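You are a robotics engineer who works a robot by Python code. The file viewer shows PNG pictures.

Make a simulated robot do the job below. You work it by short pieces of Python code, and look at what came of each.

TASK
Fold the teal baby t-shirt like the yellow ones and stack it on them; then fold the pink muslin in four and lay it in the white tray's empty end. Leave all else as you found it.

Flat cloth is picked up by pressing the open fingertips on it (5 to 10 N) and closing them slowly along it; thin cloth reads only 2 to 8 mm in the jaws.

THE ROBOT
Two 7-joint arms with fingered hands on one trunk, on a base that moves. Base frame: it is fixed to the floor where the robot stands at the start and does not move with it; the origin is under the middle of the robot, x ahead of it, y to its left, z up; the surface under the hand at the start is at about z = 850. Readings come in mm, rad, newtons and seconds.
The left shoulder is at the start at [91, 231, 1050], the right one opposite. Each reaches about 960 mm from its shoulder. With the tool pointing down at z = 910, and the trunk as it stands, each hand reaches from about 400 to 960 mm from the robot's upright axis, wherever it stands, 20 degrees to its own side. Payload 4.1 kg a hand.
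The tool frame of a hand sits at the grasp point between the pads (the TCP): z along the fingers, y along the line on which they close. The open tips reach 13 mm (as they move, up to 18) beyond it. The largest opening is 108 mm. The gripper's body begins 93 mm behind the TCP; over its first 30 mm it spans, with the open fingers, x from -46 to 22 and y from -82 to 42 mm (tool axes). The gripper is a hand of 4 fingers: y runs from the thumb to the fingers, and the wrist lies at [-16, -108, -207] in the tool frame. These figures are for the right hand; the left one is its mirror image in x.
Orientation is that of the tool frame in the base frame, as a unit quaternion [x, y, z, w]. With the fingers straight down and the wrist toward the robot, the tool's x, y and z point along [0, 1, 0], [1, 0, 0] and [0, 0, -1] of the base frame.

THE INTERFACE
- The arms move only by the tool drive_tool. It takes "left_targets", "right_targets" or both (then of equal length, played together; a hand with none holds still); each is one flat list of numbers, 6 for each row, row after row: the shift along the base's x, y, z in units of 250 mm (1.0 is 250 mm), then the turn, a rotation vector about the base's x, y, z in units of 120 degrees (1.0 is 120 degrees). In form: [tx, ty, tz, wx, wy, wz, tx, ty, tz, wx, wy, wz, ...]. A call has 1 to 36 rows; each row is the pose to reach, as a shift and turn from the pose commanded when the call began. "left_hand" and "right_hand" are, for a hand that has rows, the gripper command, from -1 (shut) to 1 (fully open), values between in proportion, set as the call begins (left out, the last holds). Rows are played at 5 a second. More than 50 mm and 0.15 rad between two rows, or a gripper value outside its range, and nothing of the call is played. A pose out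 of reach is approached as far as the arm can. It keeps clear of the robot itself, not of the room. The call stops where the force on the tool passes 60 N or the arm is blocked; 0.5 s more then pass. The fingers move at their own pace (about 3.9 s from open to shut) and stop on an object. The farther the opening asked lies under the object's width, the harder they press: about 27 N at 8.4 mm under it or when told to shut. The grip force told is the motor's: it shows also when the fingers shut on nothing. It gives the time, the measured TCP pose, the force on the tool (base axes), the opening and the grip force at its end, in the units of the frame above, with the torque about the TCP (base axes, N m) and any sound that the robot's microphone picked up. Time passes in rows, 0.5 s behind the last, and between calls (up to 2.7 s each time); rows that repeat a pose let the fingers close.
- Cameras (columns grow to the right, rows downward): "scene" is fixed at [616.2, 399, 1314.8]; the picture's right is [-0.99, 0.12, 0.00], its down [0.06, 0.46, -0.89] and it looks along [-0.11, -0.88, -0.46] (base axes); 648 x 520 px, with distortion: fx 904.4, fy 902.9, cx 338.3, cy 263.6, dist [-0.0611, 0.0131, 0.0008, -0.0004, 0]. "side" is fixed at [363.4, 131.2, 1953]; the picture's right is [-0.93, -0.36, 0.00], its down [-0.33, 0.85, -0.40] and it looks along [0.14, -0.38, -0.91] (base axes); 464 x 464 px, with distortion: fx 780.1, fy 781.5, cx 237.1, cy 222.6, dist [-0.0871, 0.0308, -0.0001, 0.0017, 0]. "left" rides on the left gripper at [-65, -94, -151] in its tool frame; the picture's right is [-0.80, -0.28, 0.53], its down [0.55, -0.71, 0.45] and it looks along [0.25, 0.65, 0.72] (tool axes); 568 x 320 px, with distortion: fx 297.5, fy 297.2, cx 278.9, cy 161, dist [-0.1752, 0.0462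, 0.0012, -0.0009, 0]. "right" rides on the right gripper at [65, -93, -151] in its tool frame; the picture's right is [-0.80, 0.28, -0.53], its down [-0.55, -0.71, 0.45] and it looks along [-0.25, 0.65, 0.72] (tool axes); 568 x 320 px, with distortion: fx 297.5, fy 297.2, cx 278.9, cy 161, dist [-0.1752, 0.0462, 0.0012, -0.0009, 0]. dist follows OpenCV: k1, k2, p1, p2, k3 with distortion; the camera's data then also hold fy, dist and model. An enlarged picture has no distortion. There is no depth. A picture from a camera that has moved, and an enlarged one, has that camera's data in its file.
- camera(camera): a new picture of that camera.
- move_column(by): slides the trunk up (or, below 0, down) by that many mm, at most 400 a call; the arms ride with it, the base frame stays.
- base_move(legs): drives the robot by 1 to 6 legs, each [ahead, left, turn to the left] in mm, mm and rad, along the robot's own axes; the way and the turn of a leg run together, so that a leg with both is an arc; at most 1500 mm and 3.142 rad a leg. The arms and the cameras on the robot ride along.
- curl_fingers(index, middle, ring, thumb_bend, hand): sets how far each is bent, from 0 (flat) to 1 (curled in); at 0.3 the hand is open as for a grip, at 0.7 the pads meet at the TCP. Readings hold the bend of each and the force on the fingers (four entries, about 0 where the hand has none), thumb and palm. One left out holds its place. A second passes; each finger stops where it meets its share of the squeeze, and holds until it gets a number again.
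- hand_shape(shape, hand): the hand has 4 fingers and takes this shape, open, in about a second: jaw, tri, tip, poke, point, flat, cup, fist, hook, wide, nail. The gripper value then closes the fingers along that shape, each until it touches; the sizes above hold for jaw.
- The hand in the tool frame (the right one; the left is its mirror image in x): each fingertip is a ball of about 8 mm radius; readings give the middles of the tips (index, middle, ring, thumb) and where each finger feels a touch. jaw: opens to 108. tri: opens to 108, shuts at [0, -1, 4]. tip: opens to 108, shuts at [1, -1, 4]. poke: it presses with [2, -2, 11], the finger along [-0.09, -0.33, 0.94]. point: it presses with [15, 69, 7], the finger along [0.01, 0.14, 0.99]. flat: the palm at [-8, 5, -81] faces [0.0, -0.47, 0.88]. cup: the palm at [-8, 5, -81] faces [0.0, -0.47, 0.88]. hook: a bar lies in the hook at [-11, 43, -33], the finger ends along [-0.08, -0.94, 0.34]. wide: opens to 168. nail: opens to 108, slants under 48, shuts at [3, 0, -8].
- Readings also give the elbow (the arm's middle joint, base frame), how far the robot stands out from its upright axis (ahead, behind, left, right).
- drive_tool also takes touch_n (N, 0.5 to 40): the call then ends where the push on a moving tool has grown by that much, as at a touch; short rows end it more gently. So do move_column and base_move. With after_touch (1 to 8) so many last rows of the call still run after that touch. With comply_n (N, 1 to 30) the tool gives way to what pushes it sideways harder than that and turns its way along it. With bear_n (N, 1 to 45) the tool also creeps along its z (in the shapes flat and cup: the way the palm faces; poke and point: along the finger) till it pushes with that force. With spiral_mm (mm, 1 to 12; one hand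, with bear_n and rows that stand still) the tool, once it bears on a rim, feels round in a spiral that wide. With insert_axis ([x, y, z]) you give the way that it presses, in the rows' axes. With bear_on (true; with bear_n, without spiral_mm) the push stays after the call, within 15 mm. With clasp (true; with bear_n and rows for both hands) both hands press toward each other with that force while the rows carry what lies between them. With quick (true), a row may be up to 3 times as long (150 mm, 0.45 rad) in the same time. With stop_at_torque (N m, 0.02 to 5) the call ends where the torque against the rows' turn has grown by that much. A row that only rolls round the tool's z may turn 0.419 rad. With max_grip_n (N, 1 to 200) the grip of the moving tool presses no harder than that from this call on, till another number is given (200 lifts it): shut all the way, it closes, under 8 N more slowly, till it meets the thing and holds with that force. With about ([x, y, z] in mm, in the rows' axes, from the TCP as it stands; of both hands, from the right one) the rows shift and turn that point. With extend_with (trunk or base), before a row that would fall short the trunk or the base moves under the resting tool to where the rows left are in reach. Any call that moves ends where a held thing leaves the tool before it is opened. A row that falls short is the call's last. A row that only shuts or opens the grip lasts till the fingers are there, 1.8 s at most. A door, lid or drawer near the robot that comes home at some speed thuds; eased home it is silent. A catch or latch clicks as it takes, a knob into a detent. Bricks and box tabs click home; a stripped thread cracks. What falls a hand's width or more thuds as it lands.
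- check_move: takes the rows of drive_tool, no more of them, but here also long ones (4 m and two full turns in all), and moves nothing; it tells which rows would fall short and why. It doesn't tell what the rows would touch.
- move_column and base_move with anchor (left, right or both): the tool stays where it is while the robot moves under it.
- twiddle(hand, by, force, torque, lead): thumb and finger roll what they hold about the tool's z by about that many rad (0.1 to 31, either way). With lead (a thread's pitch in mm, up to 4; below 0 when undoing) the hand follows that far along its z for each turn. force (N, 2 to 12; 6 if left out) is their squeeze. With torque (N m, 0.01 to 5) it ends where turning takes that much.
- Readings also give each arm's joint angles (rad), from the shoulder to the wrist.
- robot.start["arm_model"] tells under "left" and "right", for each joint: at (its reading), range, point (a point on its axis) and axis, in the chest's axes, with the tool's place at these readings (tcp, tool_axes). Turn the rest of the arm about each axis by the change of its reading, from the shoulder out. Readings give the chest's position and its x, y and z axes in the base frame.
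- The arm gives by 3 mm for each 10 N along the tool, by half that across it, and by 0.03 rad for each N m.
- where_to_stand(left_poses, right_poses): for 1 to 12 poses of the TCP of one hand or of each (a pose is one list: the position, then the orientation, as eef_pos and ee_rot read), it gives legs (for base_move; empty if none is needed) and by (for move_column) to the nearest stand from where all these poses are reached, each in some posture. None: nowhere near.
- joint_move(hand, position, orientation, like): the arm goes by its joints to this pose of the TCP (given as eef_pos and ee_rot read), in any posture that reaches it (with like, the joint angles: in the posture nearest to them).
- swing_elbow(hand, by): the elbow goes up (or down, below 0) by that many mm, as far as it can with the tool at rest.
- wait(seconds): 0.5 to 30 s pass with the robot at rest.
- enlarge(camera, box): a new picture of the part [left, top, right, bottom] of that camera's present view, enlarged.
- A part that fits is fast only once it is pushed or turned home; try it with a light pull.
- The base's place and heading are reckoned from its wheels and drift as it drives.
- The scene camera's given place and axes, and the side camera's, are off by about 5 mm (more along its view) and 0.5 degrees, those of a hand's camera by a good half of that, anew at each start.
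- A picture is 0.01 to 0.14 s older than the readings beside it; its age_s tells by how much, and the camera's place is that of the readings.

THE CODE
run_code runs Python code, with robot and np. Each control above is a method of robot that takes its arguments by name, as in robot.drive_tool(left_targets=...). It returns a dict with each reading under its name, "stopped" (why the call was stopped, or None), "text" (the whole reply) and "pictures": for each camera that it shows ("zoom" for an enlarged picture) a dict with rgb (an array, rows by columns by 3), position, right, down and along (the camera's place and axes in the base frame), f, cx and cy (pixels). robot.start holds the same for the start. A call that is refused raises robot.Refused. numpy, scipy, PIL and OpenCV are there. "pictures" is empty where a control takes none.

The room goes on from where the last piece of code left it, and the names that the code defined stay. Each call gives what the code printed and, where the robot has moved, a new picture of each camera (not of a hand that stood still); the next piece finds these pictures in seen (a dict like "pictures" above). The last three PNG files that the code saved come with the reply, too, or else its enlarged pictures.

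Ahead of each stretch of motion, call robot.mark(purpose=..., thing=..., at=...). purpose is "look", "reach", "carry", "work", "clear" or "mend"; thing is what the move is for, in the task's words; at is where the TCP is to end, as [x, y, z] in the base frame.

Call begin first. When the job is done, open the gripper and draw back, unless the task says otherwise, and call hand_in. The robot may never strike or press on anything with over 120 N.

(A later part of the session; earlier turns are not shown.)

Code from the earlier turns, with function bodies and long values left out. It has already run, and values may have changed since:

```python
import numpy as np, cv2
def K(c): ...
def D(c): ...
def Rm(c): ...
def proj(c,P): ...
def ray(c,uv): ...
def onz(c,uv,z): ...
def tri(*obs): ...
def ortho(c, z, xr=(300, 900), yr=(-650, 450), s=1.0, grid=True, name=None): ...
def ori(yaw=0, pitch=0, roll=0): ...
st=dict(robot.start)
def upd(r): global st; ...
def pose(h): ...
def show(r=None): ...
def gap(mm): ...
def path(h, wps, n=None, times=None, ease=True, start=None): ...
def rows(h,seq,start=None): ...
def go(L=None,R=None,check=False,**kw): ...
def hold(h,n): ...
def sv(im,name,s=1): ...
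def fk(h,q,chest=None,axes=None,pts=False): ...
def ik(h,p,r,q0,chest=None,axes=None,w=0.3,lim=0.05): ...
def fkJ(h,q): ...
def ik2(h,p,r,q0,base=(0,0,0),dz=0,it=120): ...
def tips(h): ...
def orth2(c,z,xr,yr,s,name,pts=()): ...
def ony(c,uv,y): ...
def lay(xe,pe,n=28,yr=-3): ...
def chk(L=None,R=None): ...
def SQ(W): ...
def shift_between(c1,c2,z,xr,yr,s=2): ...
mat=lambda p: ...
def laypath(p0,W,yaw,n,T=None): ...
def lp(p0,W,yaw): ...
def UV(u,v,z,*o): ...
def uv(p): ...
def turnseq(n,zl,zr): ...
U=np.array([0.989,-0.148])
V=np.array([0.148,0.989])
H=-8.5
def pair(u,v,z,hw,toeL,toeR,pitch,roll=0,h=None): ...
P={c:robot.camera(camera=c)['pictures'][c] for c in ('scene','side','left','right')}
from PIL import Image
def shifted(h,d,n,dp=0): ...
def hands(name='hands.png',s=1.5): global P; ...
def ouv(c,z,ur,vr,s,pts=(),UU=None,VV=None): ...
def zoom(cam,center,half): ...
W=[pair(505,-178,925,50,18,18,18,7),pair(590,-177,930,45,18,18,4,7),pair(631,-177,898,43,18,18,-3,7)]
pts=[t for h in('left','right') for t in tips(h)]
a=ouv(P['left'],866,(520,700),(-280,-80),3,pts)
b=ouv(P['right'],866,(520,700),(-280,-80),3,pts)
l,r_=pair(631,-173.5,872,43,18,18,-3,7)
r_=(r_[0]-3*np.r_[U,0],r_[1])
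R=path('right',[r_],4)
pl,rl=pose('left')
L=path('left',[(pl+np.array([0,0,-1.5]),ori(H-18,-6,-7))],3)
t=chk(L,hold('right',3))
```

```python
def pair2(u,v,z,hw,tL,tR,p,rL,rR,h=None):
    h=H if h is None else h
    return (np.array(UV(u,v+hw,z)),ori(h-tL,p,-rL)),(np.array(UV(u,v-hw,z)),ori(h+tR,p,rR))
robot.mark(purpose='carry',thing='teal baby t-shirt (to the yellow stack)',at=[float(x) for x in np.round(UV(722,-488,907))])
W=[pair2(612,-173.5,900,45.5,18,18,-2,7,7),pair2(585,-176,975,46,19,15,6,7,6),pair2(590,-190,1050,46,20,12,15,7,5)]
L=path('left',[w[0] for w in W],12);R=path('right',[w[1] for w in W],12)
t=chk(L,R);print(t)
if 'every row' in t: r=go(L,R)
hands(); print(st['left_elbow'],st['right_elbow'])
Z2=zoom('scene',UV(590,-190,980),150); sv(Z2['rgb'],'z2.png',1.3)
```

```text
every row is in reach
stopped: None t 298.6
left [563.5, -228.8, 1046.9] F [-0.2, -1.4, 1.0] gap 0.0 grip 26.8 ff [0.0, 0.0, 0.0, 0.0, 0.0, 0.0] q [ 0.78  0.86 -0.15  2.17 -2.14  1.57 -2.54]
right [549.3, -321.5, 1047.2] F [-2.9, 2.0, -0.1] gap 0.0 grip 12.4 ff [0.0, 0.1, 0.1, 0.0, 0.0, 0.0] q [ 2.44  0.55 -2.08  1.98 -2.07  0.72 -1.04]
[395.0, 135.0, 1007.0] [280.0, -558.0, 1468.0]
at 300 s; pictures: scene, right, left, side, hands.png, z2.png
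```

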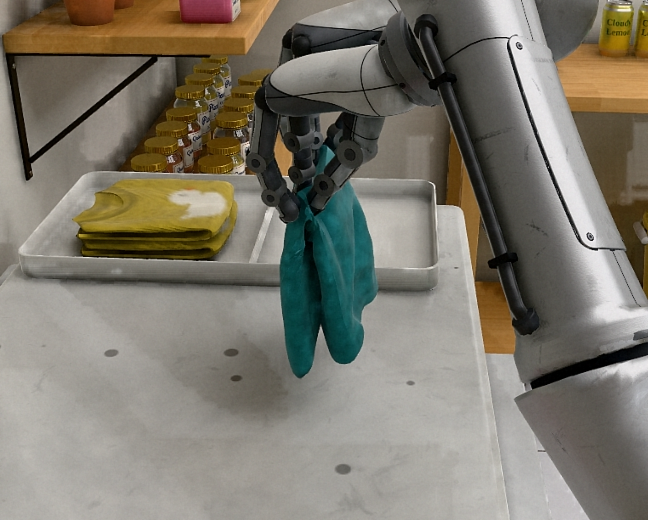

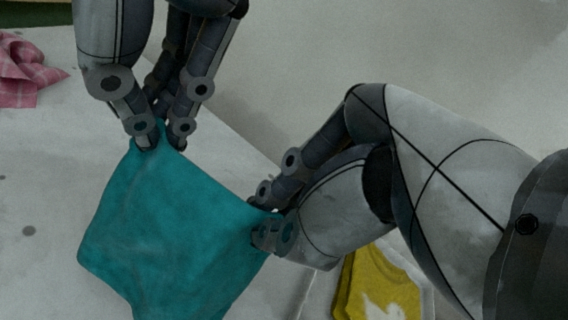

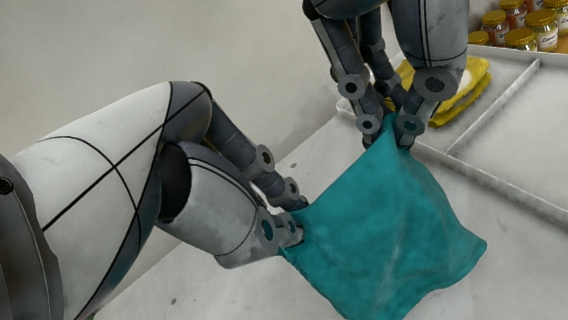

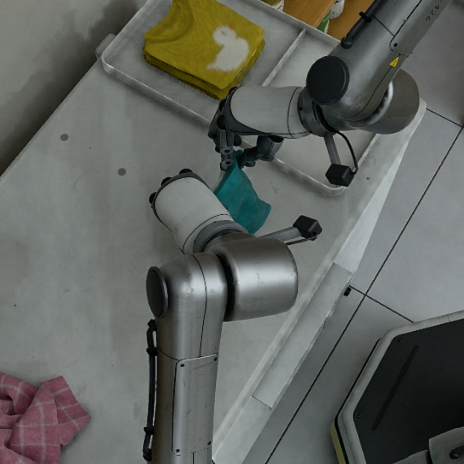

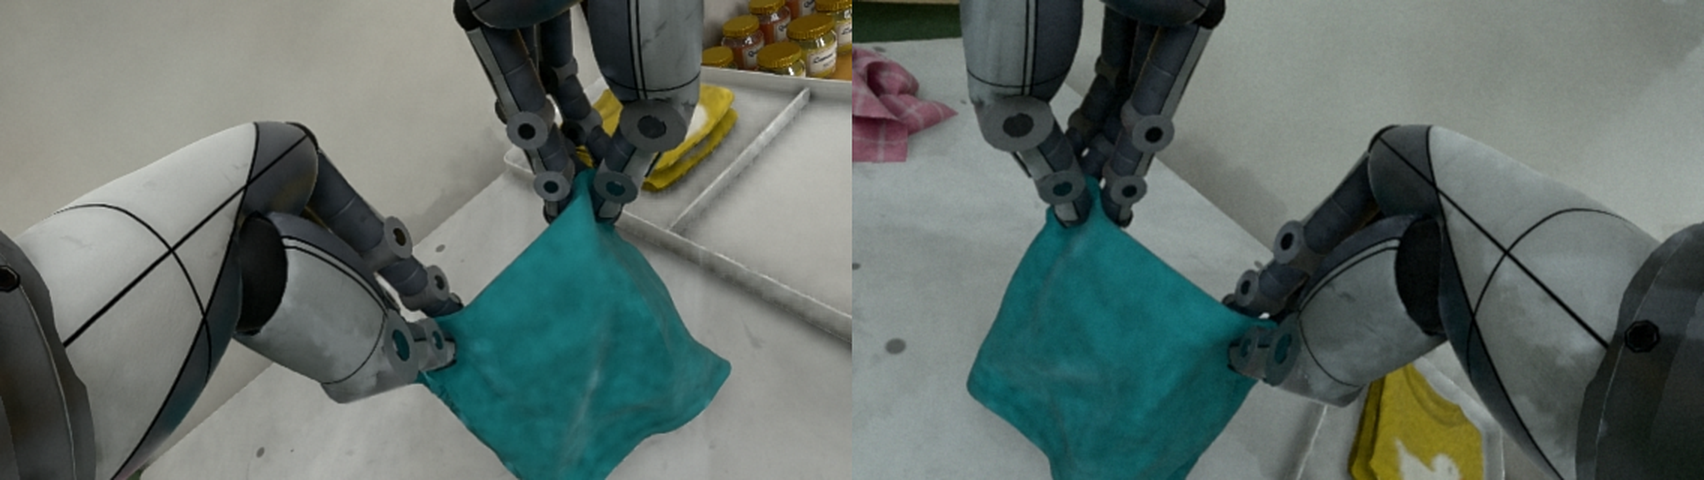

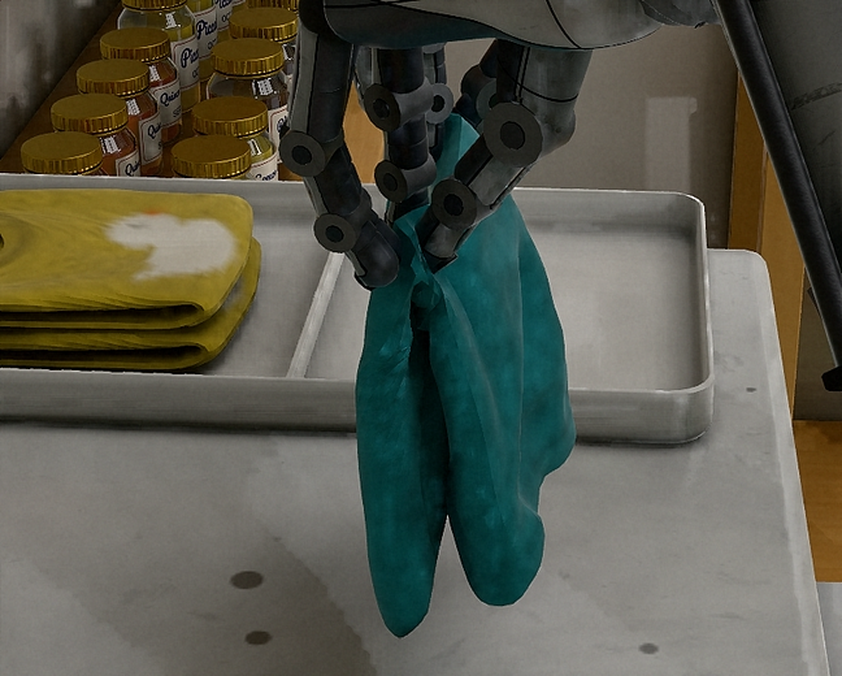

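```python
def onv(c,px,v):
    d=ray(c,np.array([px],float))[0]; Vv=np.r_[V,0]; t=(v-c['position']@Vv)/(d@Vv); p=c['position']+d*t; return np.r_[uv(p),round(p[2],1)]
def uvz(p): return np.r_[uv(p),round(p[2],1)]
print('collar tip L',onv(Z2,(400/1.3,637/1.3),-148),'hem tip L',onv(Z2,(495/1.3,605/1.3),-130),'hem R',onv(Z2,(575/1.3,445/1.3),-250))
p,e=tri((P['left'],np.array([[487,247.]])),(Z2,np.array([[575/1.3,440/1.3]]))); print('hem R tri',uvz(p),e)
p,e=tri((P['right'],np.array([[78,262.]])),(Z2,np.array([[505/1.3,600/1.3]]))); print('hem L tri',uvz(p),e)
a=ouv(P['right'],884,(660,920),(-600,-380),2.5); b=ouv(P['left'],884,(660,920),(-600,-380),2.5)
Image.fromarray(np.hstack([a,b])).save('o.png')
W=[pair2(690,-320,1072,46,23,6,28,8,3),pair2(800,-455,1075,46,26,-1,38,9,0),pair2(868,-488,1066,46,26,-3,42,9,0)]
L=path('left',[w[0] for w in W],18);R=path('right',[w[1] for w in W],18)
print(chk(L,R))
W2=W+[pair2(860,-488,1020,46,26,-3,42,9,0),pair2(800,-488,960,46,26,-3,38,9,0),pair2(722,-488,907,46,26,-3,34,9,0)]
L2=path('left',[w[0] for w in W2],34);R2=path('right',[w[1] for w in W2],34)
print(chk(L2,R2))
```

```text
collar tip L [ 598.3 -148.   874.8] hem tip L [ 562.1 -130.   901.9] hem R [ 531.2 -250.   901.6]
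hem R tri [ 535.3 -259.9  901. ] [4.816449138461429, 4.816449138461585]
hem L tri [ 555.4 -131.8  901.6] [3.3053132893303365, 3.305313289330434]
every row is in reach
right hand would fall short: row 23, 24, 25, 26, 27, 28, 29, 30, 31, 32, 33, 34 (row 23: joint 5 at its end (1 is at the shoulder); short by 3.0 mm and 0.0 rad; another posture of the arm reaches the last pose; with extend_with the robot looks for a place from which the rows are in reach)
at 300 s; pictures: scene, side, o.png
```

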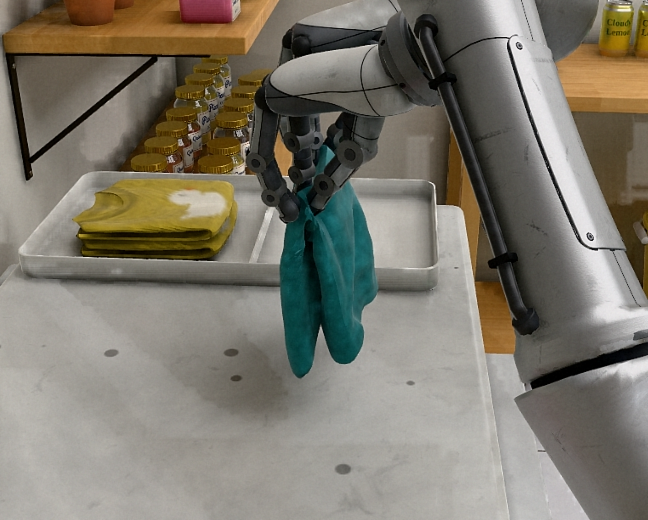

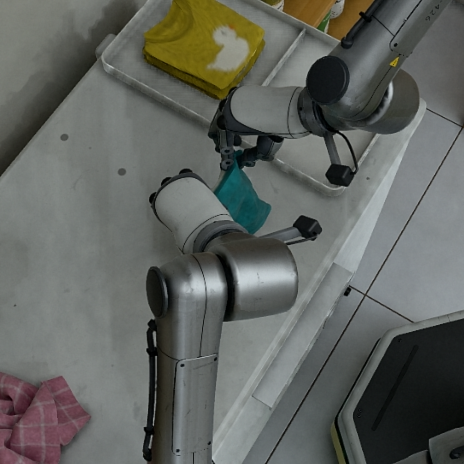

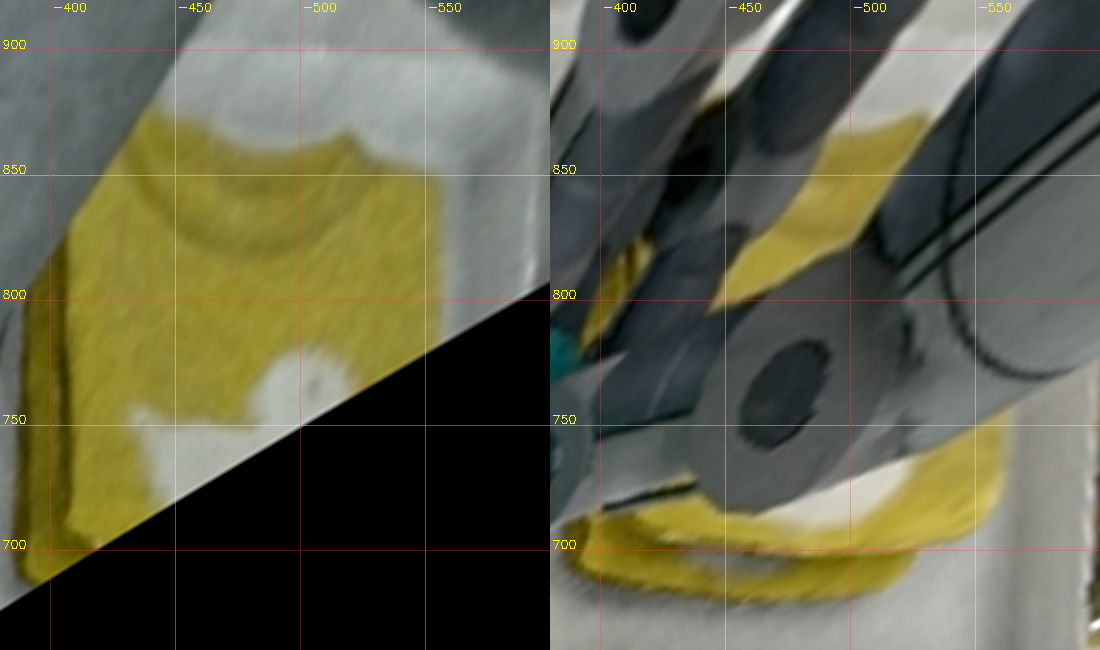

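```python
print([ (np.round(j['range'],2)) for j in robot.start['arm_model']['right']['joints']] if 'joints' in robot.start['arm_model']['right'] else robot.start['arm_model']['right'].keys())
vc=-483
for tR,rR,p1,p2 in [(-3,0,42,34),(-3,0,35,28),(-3,0,28,22),(0,-6,42,34),(-6,6,42,34),(-8,10,42,34),(-8,10,50,40),(3,0,42,34)]:
    W2=[pair2(690,-320,1080,46,23,6,28,8,3),pair2(800,-455,1082,46,26,tR+2,p1-4,9,rR),pair2(875,vc,1070,46,26,tR,p1,9,rR),pair2(870,vc,1020,46,26,tR,p1,9,rR),pair2(800,vc,960,46,26,tR,(p1+p2)/2,9,rR),pair2(710,vc,907,46,26,tR,p2,9,rR)]
    L2=path('left',[w[0] for w in W2],36);R2=path('right',[w[1] for w in W2],36)
    print((tR,rR,p1,p2),chk(L2,R2)[:230])
```

```text
dict_keys(['at', 'range', 'point', 'axis', 'slides', 'tcp', 'tool_axes'])
(-3, 0, 42, 34) left hand would fall short: row 36 (row 36: joint 5 at its end (1 is at the shoulder); short by 10.0 mm and 0.0 rad; another posture of the arm reaches the last pose; with extend_with the robot looks for a place from which the row
(-3, 0, 35, 28) every row is in reach
(-3, 0, 28, 22) every row is in reach
(0, -6, 42, 34) left hand would fall short: row 36 (row 36: joint 5 at its end (1 is at the shoulder); short by 10.0 mm and 0.0 rad; another posture of the arm reaches the last pose; with extend_with the robot looks for a place from which the row
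(-6, 6, 42, 34) left hand would fall short: row 36 (row 36: joint 5 at its end (1 is at the shoulder); short by 10.0 mm and 0.0 rad; another posture of the arm reaches the last pose; with extend_with the robot looks for a place from which the row
(-8, 10, 42, 34) left hand would fall short: row 36 (row 36: joint 5 at its end (1 is at the shoulder); short by 10.0 mm and 0.0 rad; another posture of the arm reaches the last pose; with extend_with the robot looks for a place from which the row
(-8, 10, 50, 40) left hand would fall short: row 33, 34, 35, 36 (row 33: joint 5, 7 at its end (1 is at the shoulder); short by 5.0 mm and 0.0 rad; another posture of the arm reaches the last pose; with extend_with the robot looks for a place from
(3, 0, 42, 34) left hand would fall short: row 36 (row 36: joint 5 at its end (1 is at the shoulder); short by 10.0 mm and 0.0 rad; another posture of the arm reaches the last pose; with extend_with the robot looks for a place from which the row
at 300 s; pictures: scene, side
```

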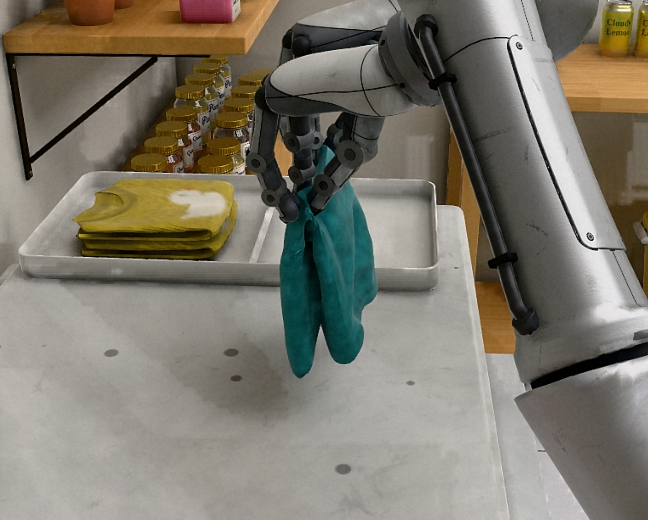

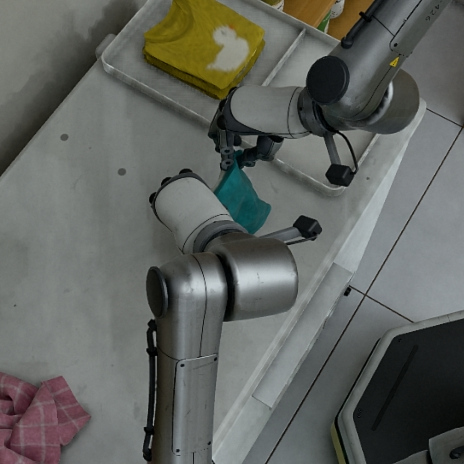

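```python
W=[pair2(680,-310,1078,46,23,6,26,8,3),pair2(790,-450,1082,46,26,-1,35,9,0),pair2(865,vc,1070,46,26,-3,39,9,0)]
L=path('left',[w[0] for w in W],18);R=path('right',[w[1] for w in W],18)
t=chk(L,R);print(t)
if 'every row' in t: r=go(L,R,touch_n=None) if False else go(L,R)
hands(); print(st['left_elbow'],st['right_elbow'])
Z2=zoom('scene',UV(820,-483,980),130); sv(Z2['rgb'],'z2.png',1.5)
```

```text
every row is in reach
stopped: None t 304.7
left [790.2, -559.5, 1069.8] F [-1.3, -0.9, 0.9] gap 0.0 grip 26.8 ff [0.0, 0.0, 0.0, 0.0, 0.0, 0.1] q [ 1.33  0.39 -0.76  1.12 -2.45  0.63 -2.57]
right [777.7, -651.0, 1070.2] F [-3.0, -0.8, -1.0] gap 0.0 grip 12.3 ff [0.0, 0.0, 0.0, 0.0, 0.0, 0.0] q [ 2.02  0.92 -2.12  1.57 -2.69  0.74 -1.14]
[488.0, -108.0, 1097.0] [305.0, -735.0, 1355.0]
at 306 s; pictures: scene, right, left, side, hands.png, z2.png
```

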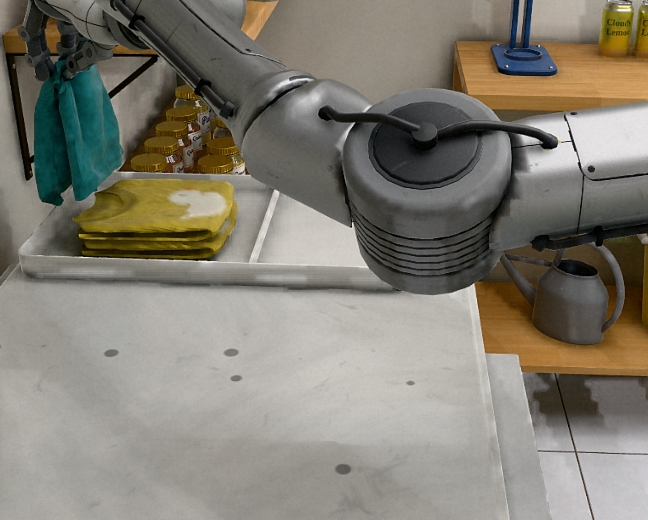

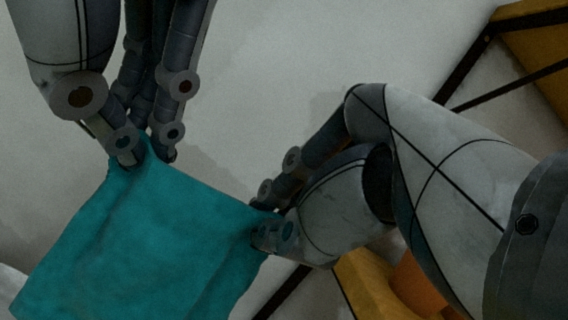

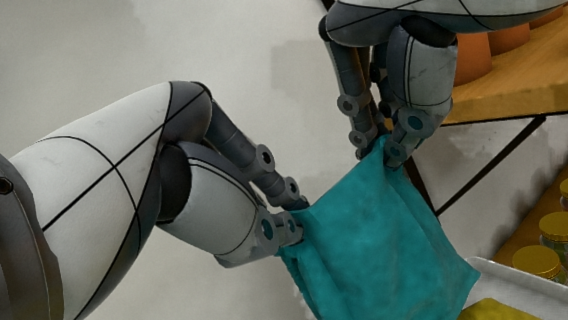

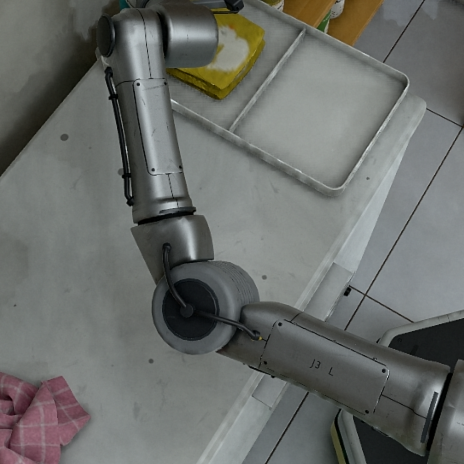

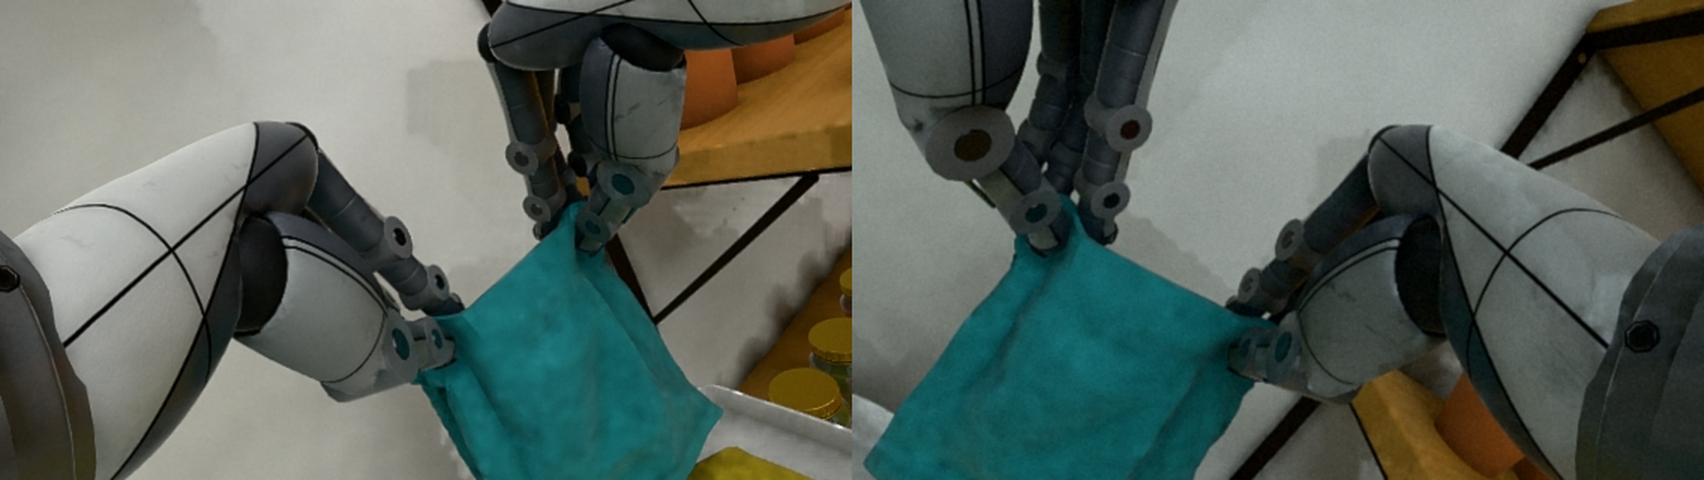

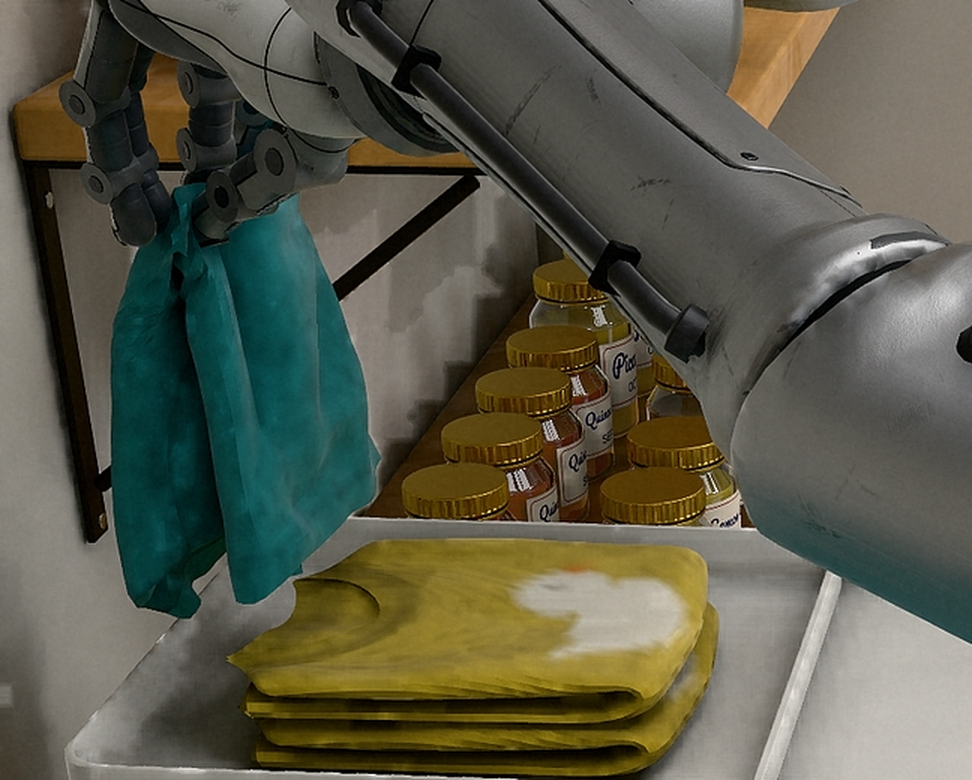

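```python
k=1.5
for nm,px,v in [('collar tip L',(185,616),-440),('shoulder L',(135,605),-415),('hem tip L',(245,603),-420),('hem R',(378,460),-552),('hem R low',(368,505),-545),('yel neckL',(226,657),-441),('yel neckR',(297,580),-521),('yel foldL',(665,690),-408),('yel foldR',(703,565),-553),('yel shoulderL',(258,692),-406),('wall shelf',(15,160),-620)]:
    print(nm,onv(Z2,(px[0]/k,px[1]/k),v))
p,e=tri((P['left'],np.array([[481,273.]])),(Z2,np.array([[379/k,460/k]]))); print('hem R tri',uvz(p),e)
p,e=tri((P['right'],np.array([[9,310.]])),(Z2,np.array([[245/k,600/k]]))); print('hem L tri',uvz(p),e)
# wall bracket foot seen by left cam and scene
p,e=tri((P['left'],np.array([[437,215.]])),(Z2,np.array([[100/k,480/k]]))); print('bracket',uvz(p),e)
print([ (tuple(uv(t)),round(t[2])) for t in tips('right')])
```

```text
collar tip L [ 889.4 -440.   903.7]
shoulder L [ 898.3 -415.   919. ]
hem tip L [ 858.8 -420.   918.1]
hem R [ 839.5 -552.   925.4]
hem R low [ 844.  -545.   908.2]
yel neckL [ 876.4 -441.   886.2]
yel neckR [ 870.3 -521.   884.4]
yel foldL [ 702.1 -408.   889.7]
yel foldR [ 707.  -553.   879.3]
yel shoulderL [ 854.  -406.   888.1]
wall shelf [ 997.1 -620.  1032.1]
hem R tri [ 842.3 -555.8  925.5] [2.613115809713559, 2.613115809713577]
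hem L tri [ 856.8 -415.2  921.2] [0.32676062265990613, 0.3267606226598925]
bracket [1007.9 -679.7  867.3] [1.066991776495816, 1.0669917764958174]
[((np.float64(871.1), np.float64(-518.7)), 1068), ((np.float64(869.3), np.float64(-538.1)), 1067), ((np.float64(864.2), np.float64(-556.1)), 1071), ((np.float64(858.9), np.float64(-528.0)), 1059)]
at 306 s; pictures: none, as the robot has not moved
```

```python
vc=-481
W=[pair2(872,vc,1042,46,26,-3,38,9,0),pair2(838,vc,1019,46,26,-3,36,9,0),pair2(785,vc,974,46,26,-3,33,9,0),pair2(742,vc,935,46,26,-3,30,9,0)]
L=path('left',[w[0] for w in W],14);R=path('right',[w[1] for w in W],14)
t=chk(L,R);print(t)
if 'every row' in t: r=go(L,R)
hands(); print(st['left_elbow'],st['right_elbow'])
Z2=zoom('scene',UV(780,-483,920),110); sv(Z2['rgb'],'z2.png',1.5)
```

```text
every row is in reach
stopped: None t 309.5
left [668.7, -540.4, 935.1] F [-0.1, -0.1, 0.9] gap 0.0 grip 27.5 ff [0.0, 0.0, 0.1, 0.0, 0.0, 0.0] q [ 1.05  0.4  -0.79  1.57 -2.72  0.9  -2.33]
right [655.6, -630.6, 934.8] F [-1.5, -0.1, -0.7] gap 0.0 grip 11.8 ff [0.0, 0.0, 0.0, 0.0, 0.0, 0.0] q [ 1.89  0.97 -2.12  1.95 -2.81  1.   -1.  ]
[459.0, -66.0, 997.0] [304.0, -766.0, 1316.0]
at 311 s; pictures: scene, right, left, side, hands.png, z2.png
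```

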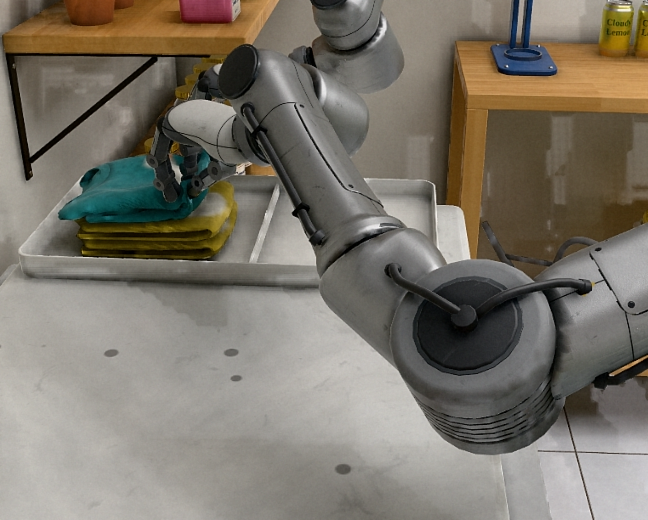

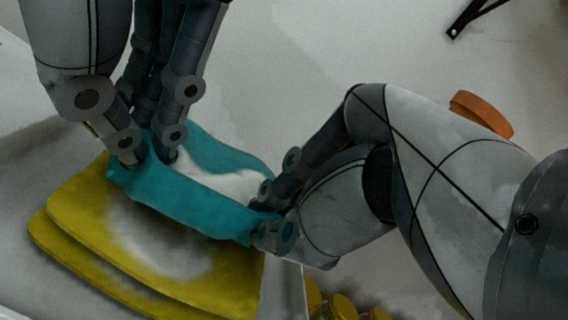

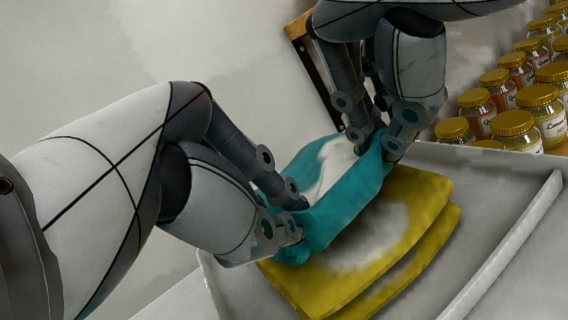

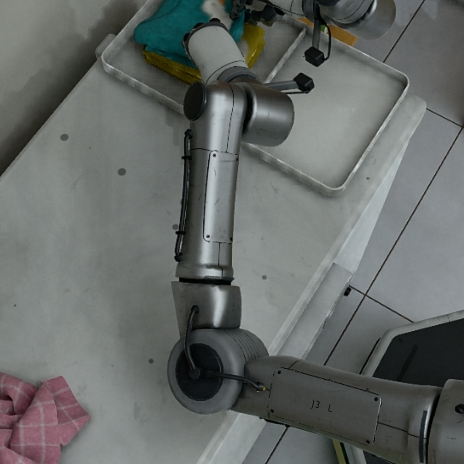

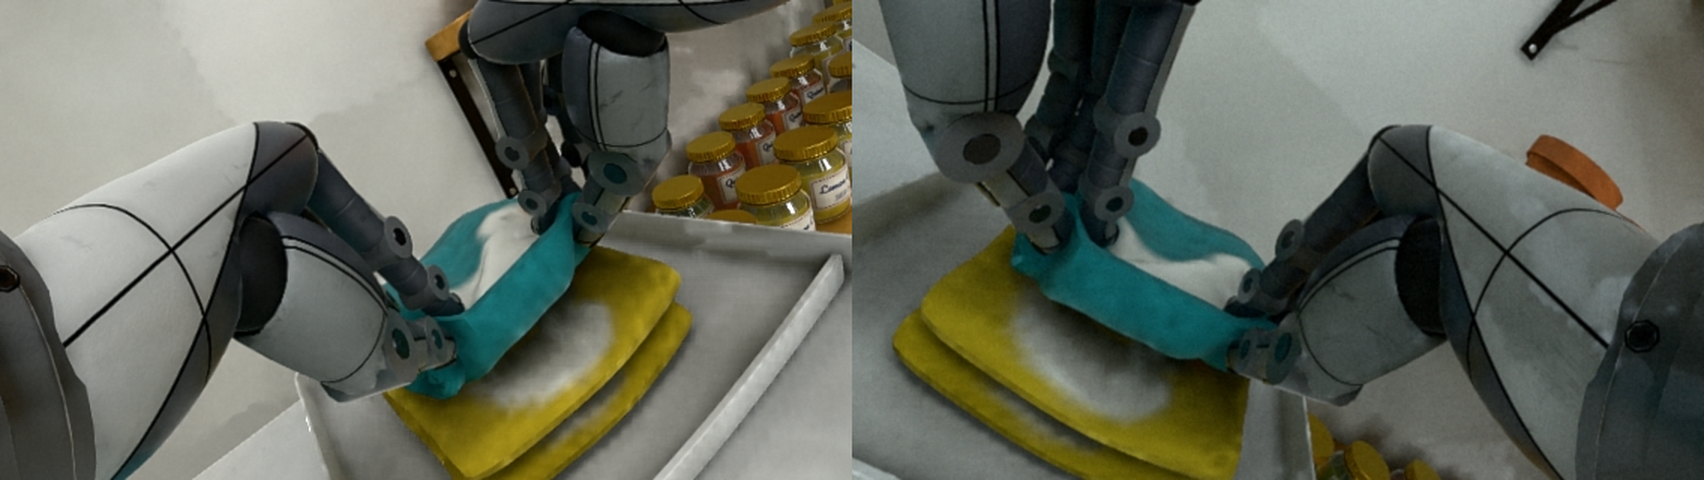

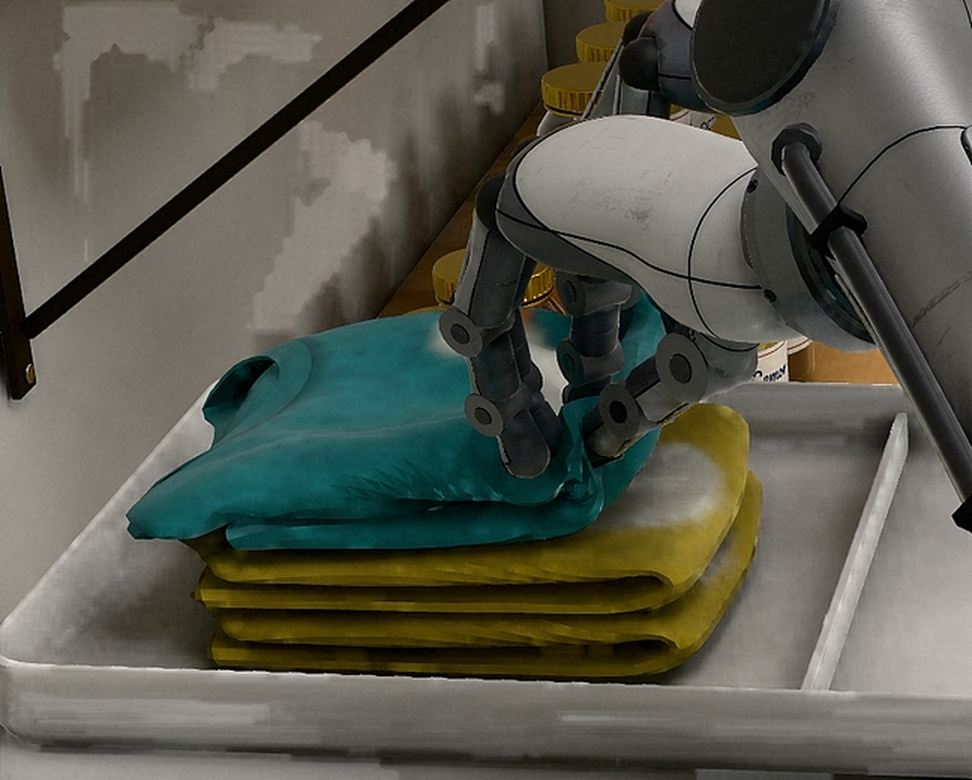

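```python
for nm,px,v in [('teal far L',(127,522),-425),('hem tip L',(228,540),-412),('belly',(600,515),-412),('teal neck R',(203,410),-520)]:
    print(nm,onv(Z2,(px[0]/k,px[1]/k),v))
W=[pair2(724,vc,922,46.5,26,-3,29,9,0),pair2(711,vc,913,47,26,-3,28,9,0)]
L=path('left',[w[0] for w in W],5);R=path('right',[w[1] for w in W],5)
t=chk(L,R);print(t)
if 'every row' in t: r=go(L,R)
hands(); print(st['left_elbow'],st['right_elbow'])
Z2=zoom('scene',UV(780,-483,920),110); sv(Z2['rgb'],'z2.png',1.5)
for h in('left','right'): print(h,[ (tuple(uv(t)),round(t[2])) for t in tips(h)])
pts=[t for h in('left','right') for t in tips(h)]
a=ouv(P['left'],890,(660,900),(-600,-380),2.5,pts); b=ouv(P['right'],890,(660,900),(-600,-380),2.5,pts)
Image.fromarray(np.hstack([a,b])).save('o.png')
```

```text
teal far L [ 885.9 -425.   898.1]
hem tip L [ 850.  -412.   898.2]
belly [ 732.2 -412.   908.1]
teal neck R [ 888.4 -520.   897.3]
every row is in reach
stopped: None t 316.5
left [639.0, -534.0, 916.0] F [0.0, -0.8, 7.5] gap 0.0 grip 27.3 ff [0.0, 0.0, 0.0, 0.0, 0.1, 0.0] q [ 1.01  0.41 -0.81  1.65 -2.74  0.97 -2.29]
right [624.8, -627.1, 914.7] F [-0.3, -1.5, 1.4] gap 0.0 grip 23.3 ff [0.0, 0.1, 0.1, 0.0, 0.0, 0.1] q [ 1.86  1.   -2.12  2.03 -2.84  1.04 -0.98]
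[452.0, -60.0, 984.0] [300.0, -777.0, 1307.0]
left [((np.float64(710.9), np.float64(-445.1)), 915), ((np.float64(721.9), np.float64(-423.5)), 912), ((np.float64(723.6), np.float64(-408.5)), 912), ((np.float64(705.0), np.float64(-431.3)), 910)]
right [((np.float64(715.7), np.float64(-516.5)), 912), ((np.float64(713.9), np.float64(-537.1)), 911), ((np.float64(709.7), np.float64(-555.1)), 915), ((np.float64(702.2), np.float64(-527.0)), 905)]
at 317 s; pictures: scene, right, left, side, hands.png, z2.png, o.png
```

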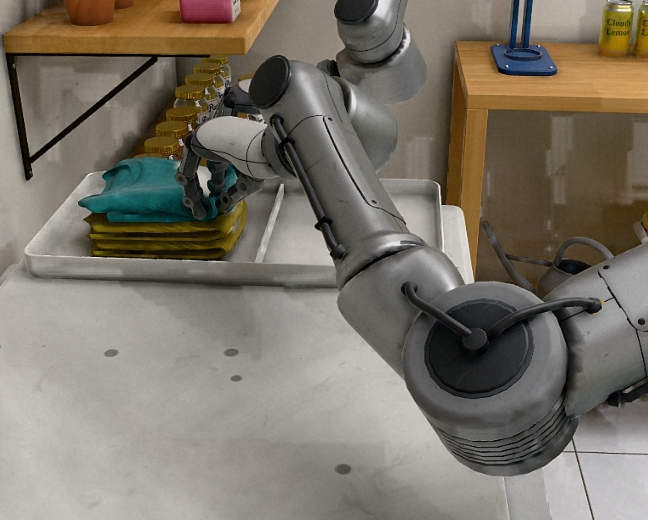

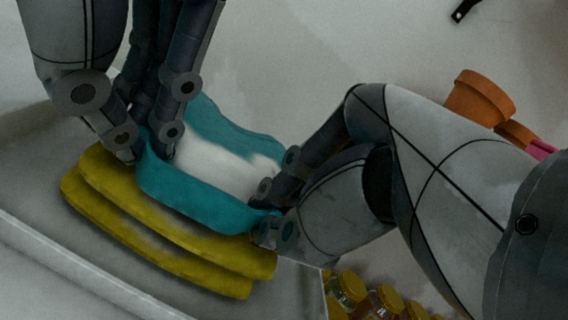

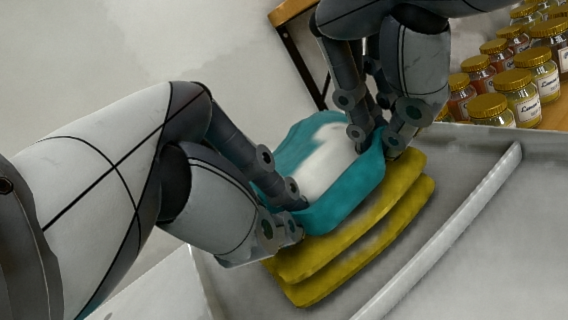

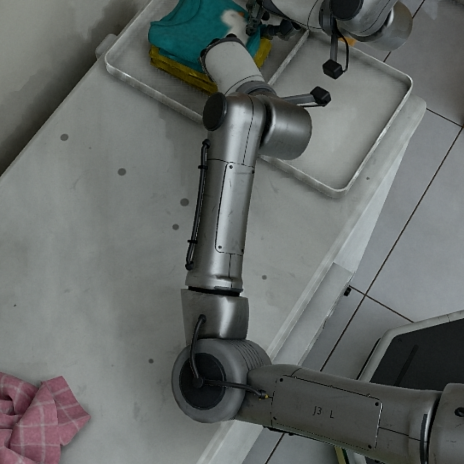

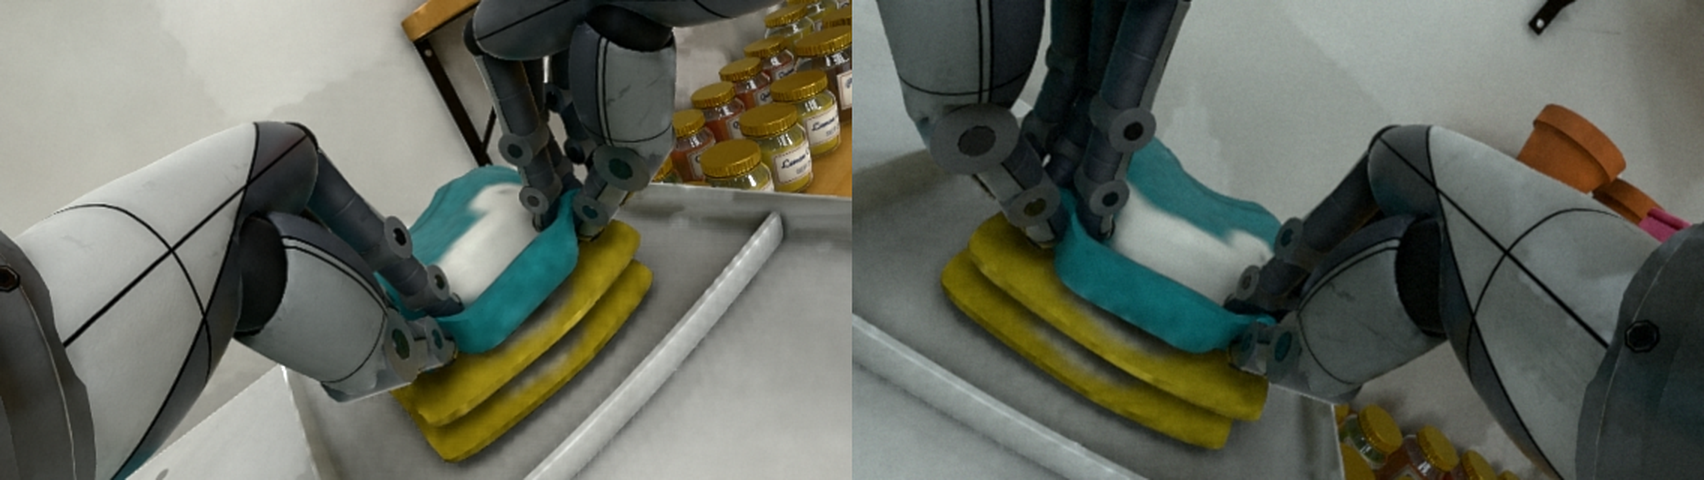

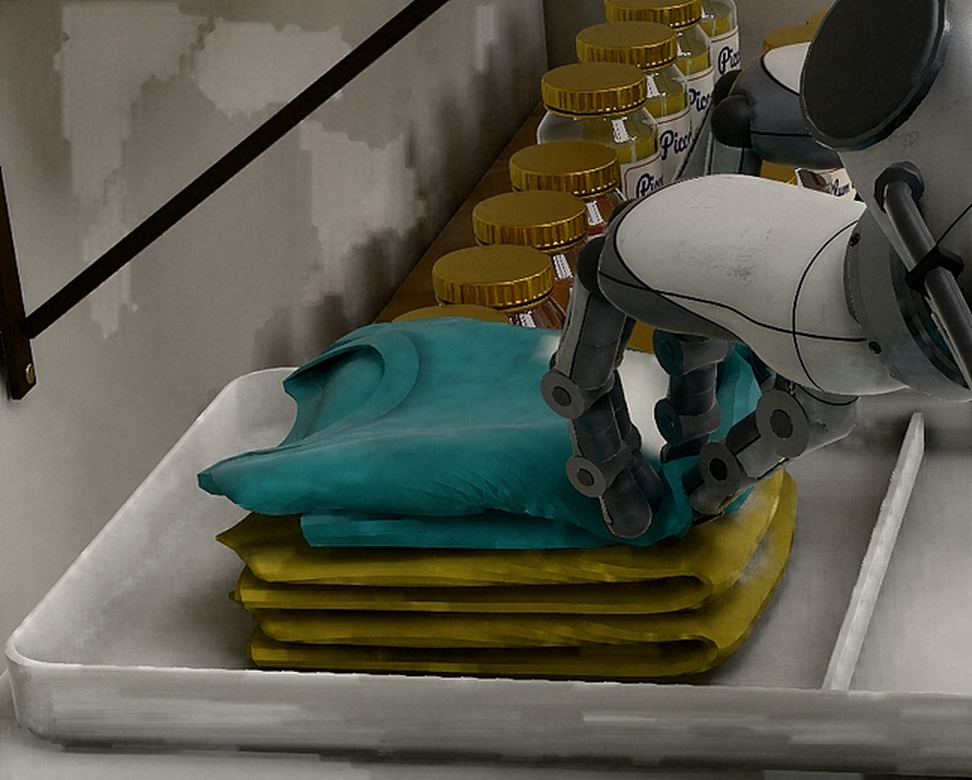

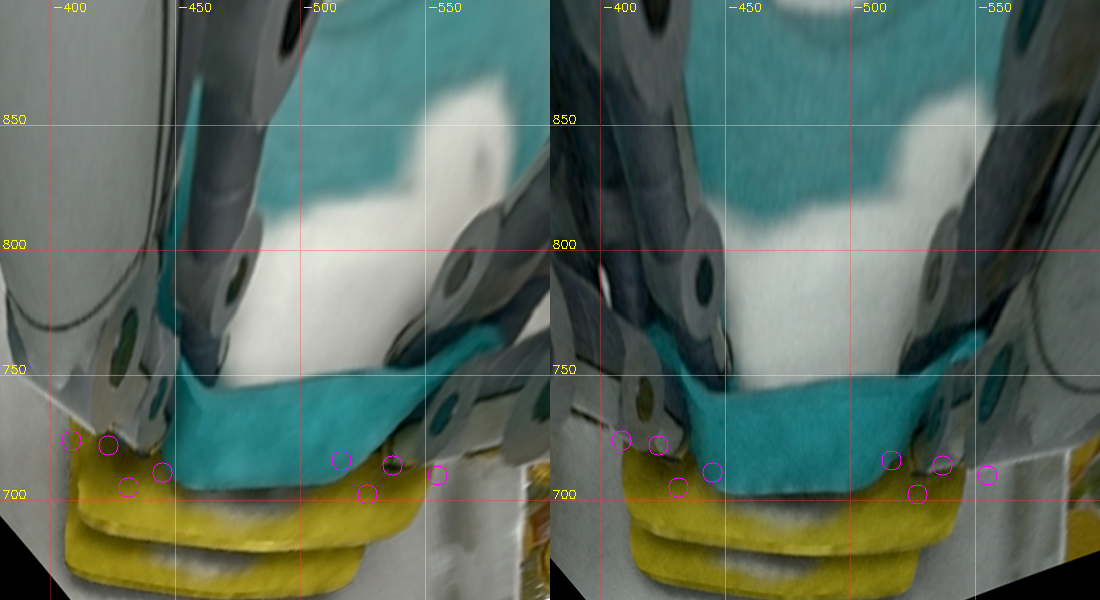

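```python
robot.mark(purpose='clear',thing='teal baby t-shirt (on the yellow stack)',at=[float(x) for x in np.round(UV(695,vc,935))])
def off(h,du,dz,dv=0):
    p,r=pose(h); return (p+np.r_[du*U+dv*V,dz],r)
L=[off('left',0,7),off('left',-3,9)];R=[off('right',0,5),off('right',-2,7)]
r=go(L,R)
L=path('left',[off('left',-5,6,1),off('left',-14,8,2)],6);R=path('right',[off('right',-5,6,-1),off('right',-14,8,-2)],6)
t=chk(L,R);print(t)
if 'every row' in t: r=go(L,R,left_hand=gap(26),right_hand=gap(26))
hands(); 
Z2=zoom('scene',UV(780,-483,920),110); sv(Z2['rgb'],'z2.png',1.5)
for h in('left','right'): print(h,[ (tuple(uv(t)),round(t[2])) for t in tips(h)])
```

```text
stopped: None t 317.9
left [636.5, -534.4, 921.7] F [-0.3, -1.6, 1.8] gap 0.0 grip 27.2 ff [0.1, 0.1, 0.0, 0.1, 0.0, 0.1] q [ 1.02  0.41 -0.81  1.66 -2.74  0.99 -2.28]
right [622.9, -627.6, 920.3] F [-1.6, 0.7, -3.0] gap 0.0 grip 12.2 ff [0.1, 0.0, 0.0, 0.0, 0.0, 0.0] q [ 1.87  1.01 -2.12  2.04 -2.83  1.04 -0.99]
every row is in reach
stopped: None t 319.8
left [622.4, -530.1, 929.7] F [0.5, 0.6, 2.1] gap 27.0 grip 0.0 ff [0.1, 0.0, 0.0, 0.0, 0.1, 0.0] q [ 1.02  0.42 -0.8   1.72 -2.74  1.04 -2.26]
right [608.9, -627.3, 928.0] F [-1.3, -1.6, -0.5] gap 27.3 grip 0.0 ff [0.0, 0.0, 0.0, 0.0, 0.1, 0.0] q [ 1.89  1.03 -2.12  2.09 -2.82  1.06 -0.99]
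left [((np.float64(708.4), np.float64(-448.5)), 937), ((np.float64(716.5), np.float64(-433.1)), 934), ((np.float64(724.3), np.float64(-416.8)), 936), ((np.float64(677.5), np.float64(-424.2)), 917)]
right [((np.float64(715.5), np.float64(-522.2)), 935), ((np.float64(715.3), np.float64(-541.3)), 934), ((np.float64(712.7), np.float64(-558.5)), 938), ((np.float64(677.5), np.float64(-530.4)), 915)]
at 320 s; pictures: scene, right, left, side, hands.png, z2.png
```

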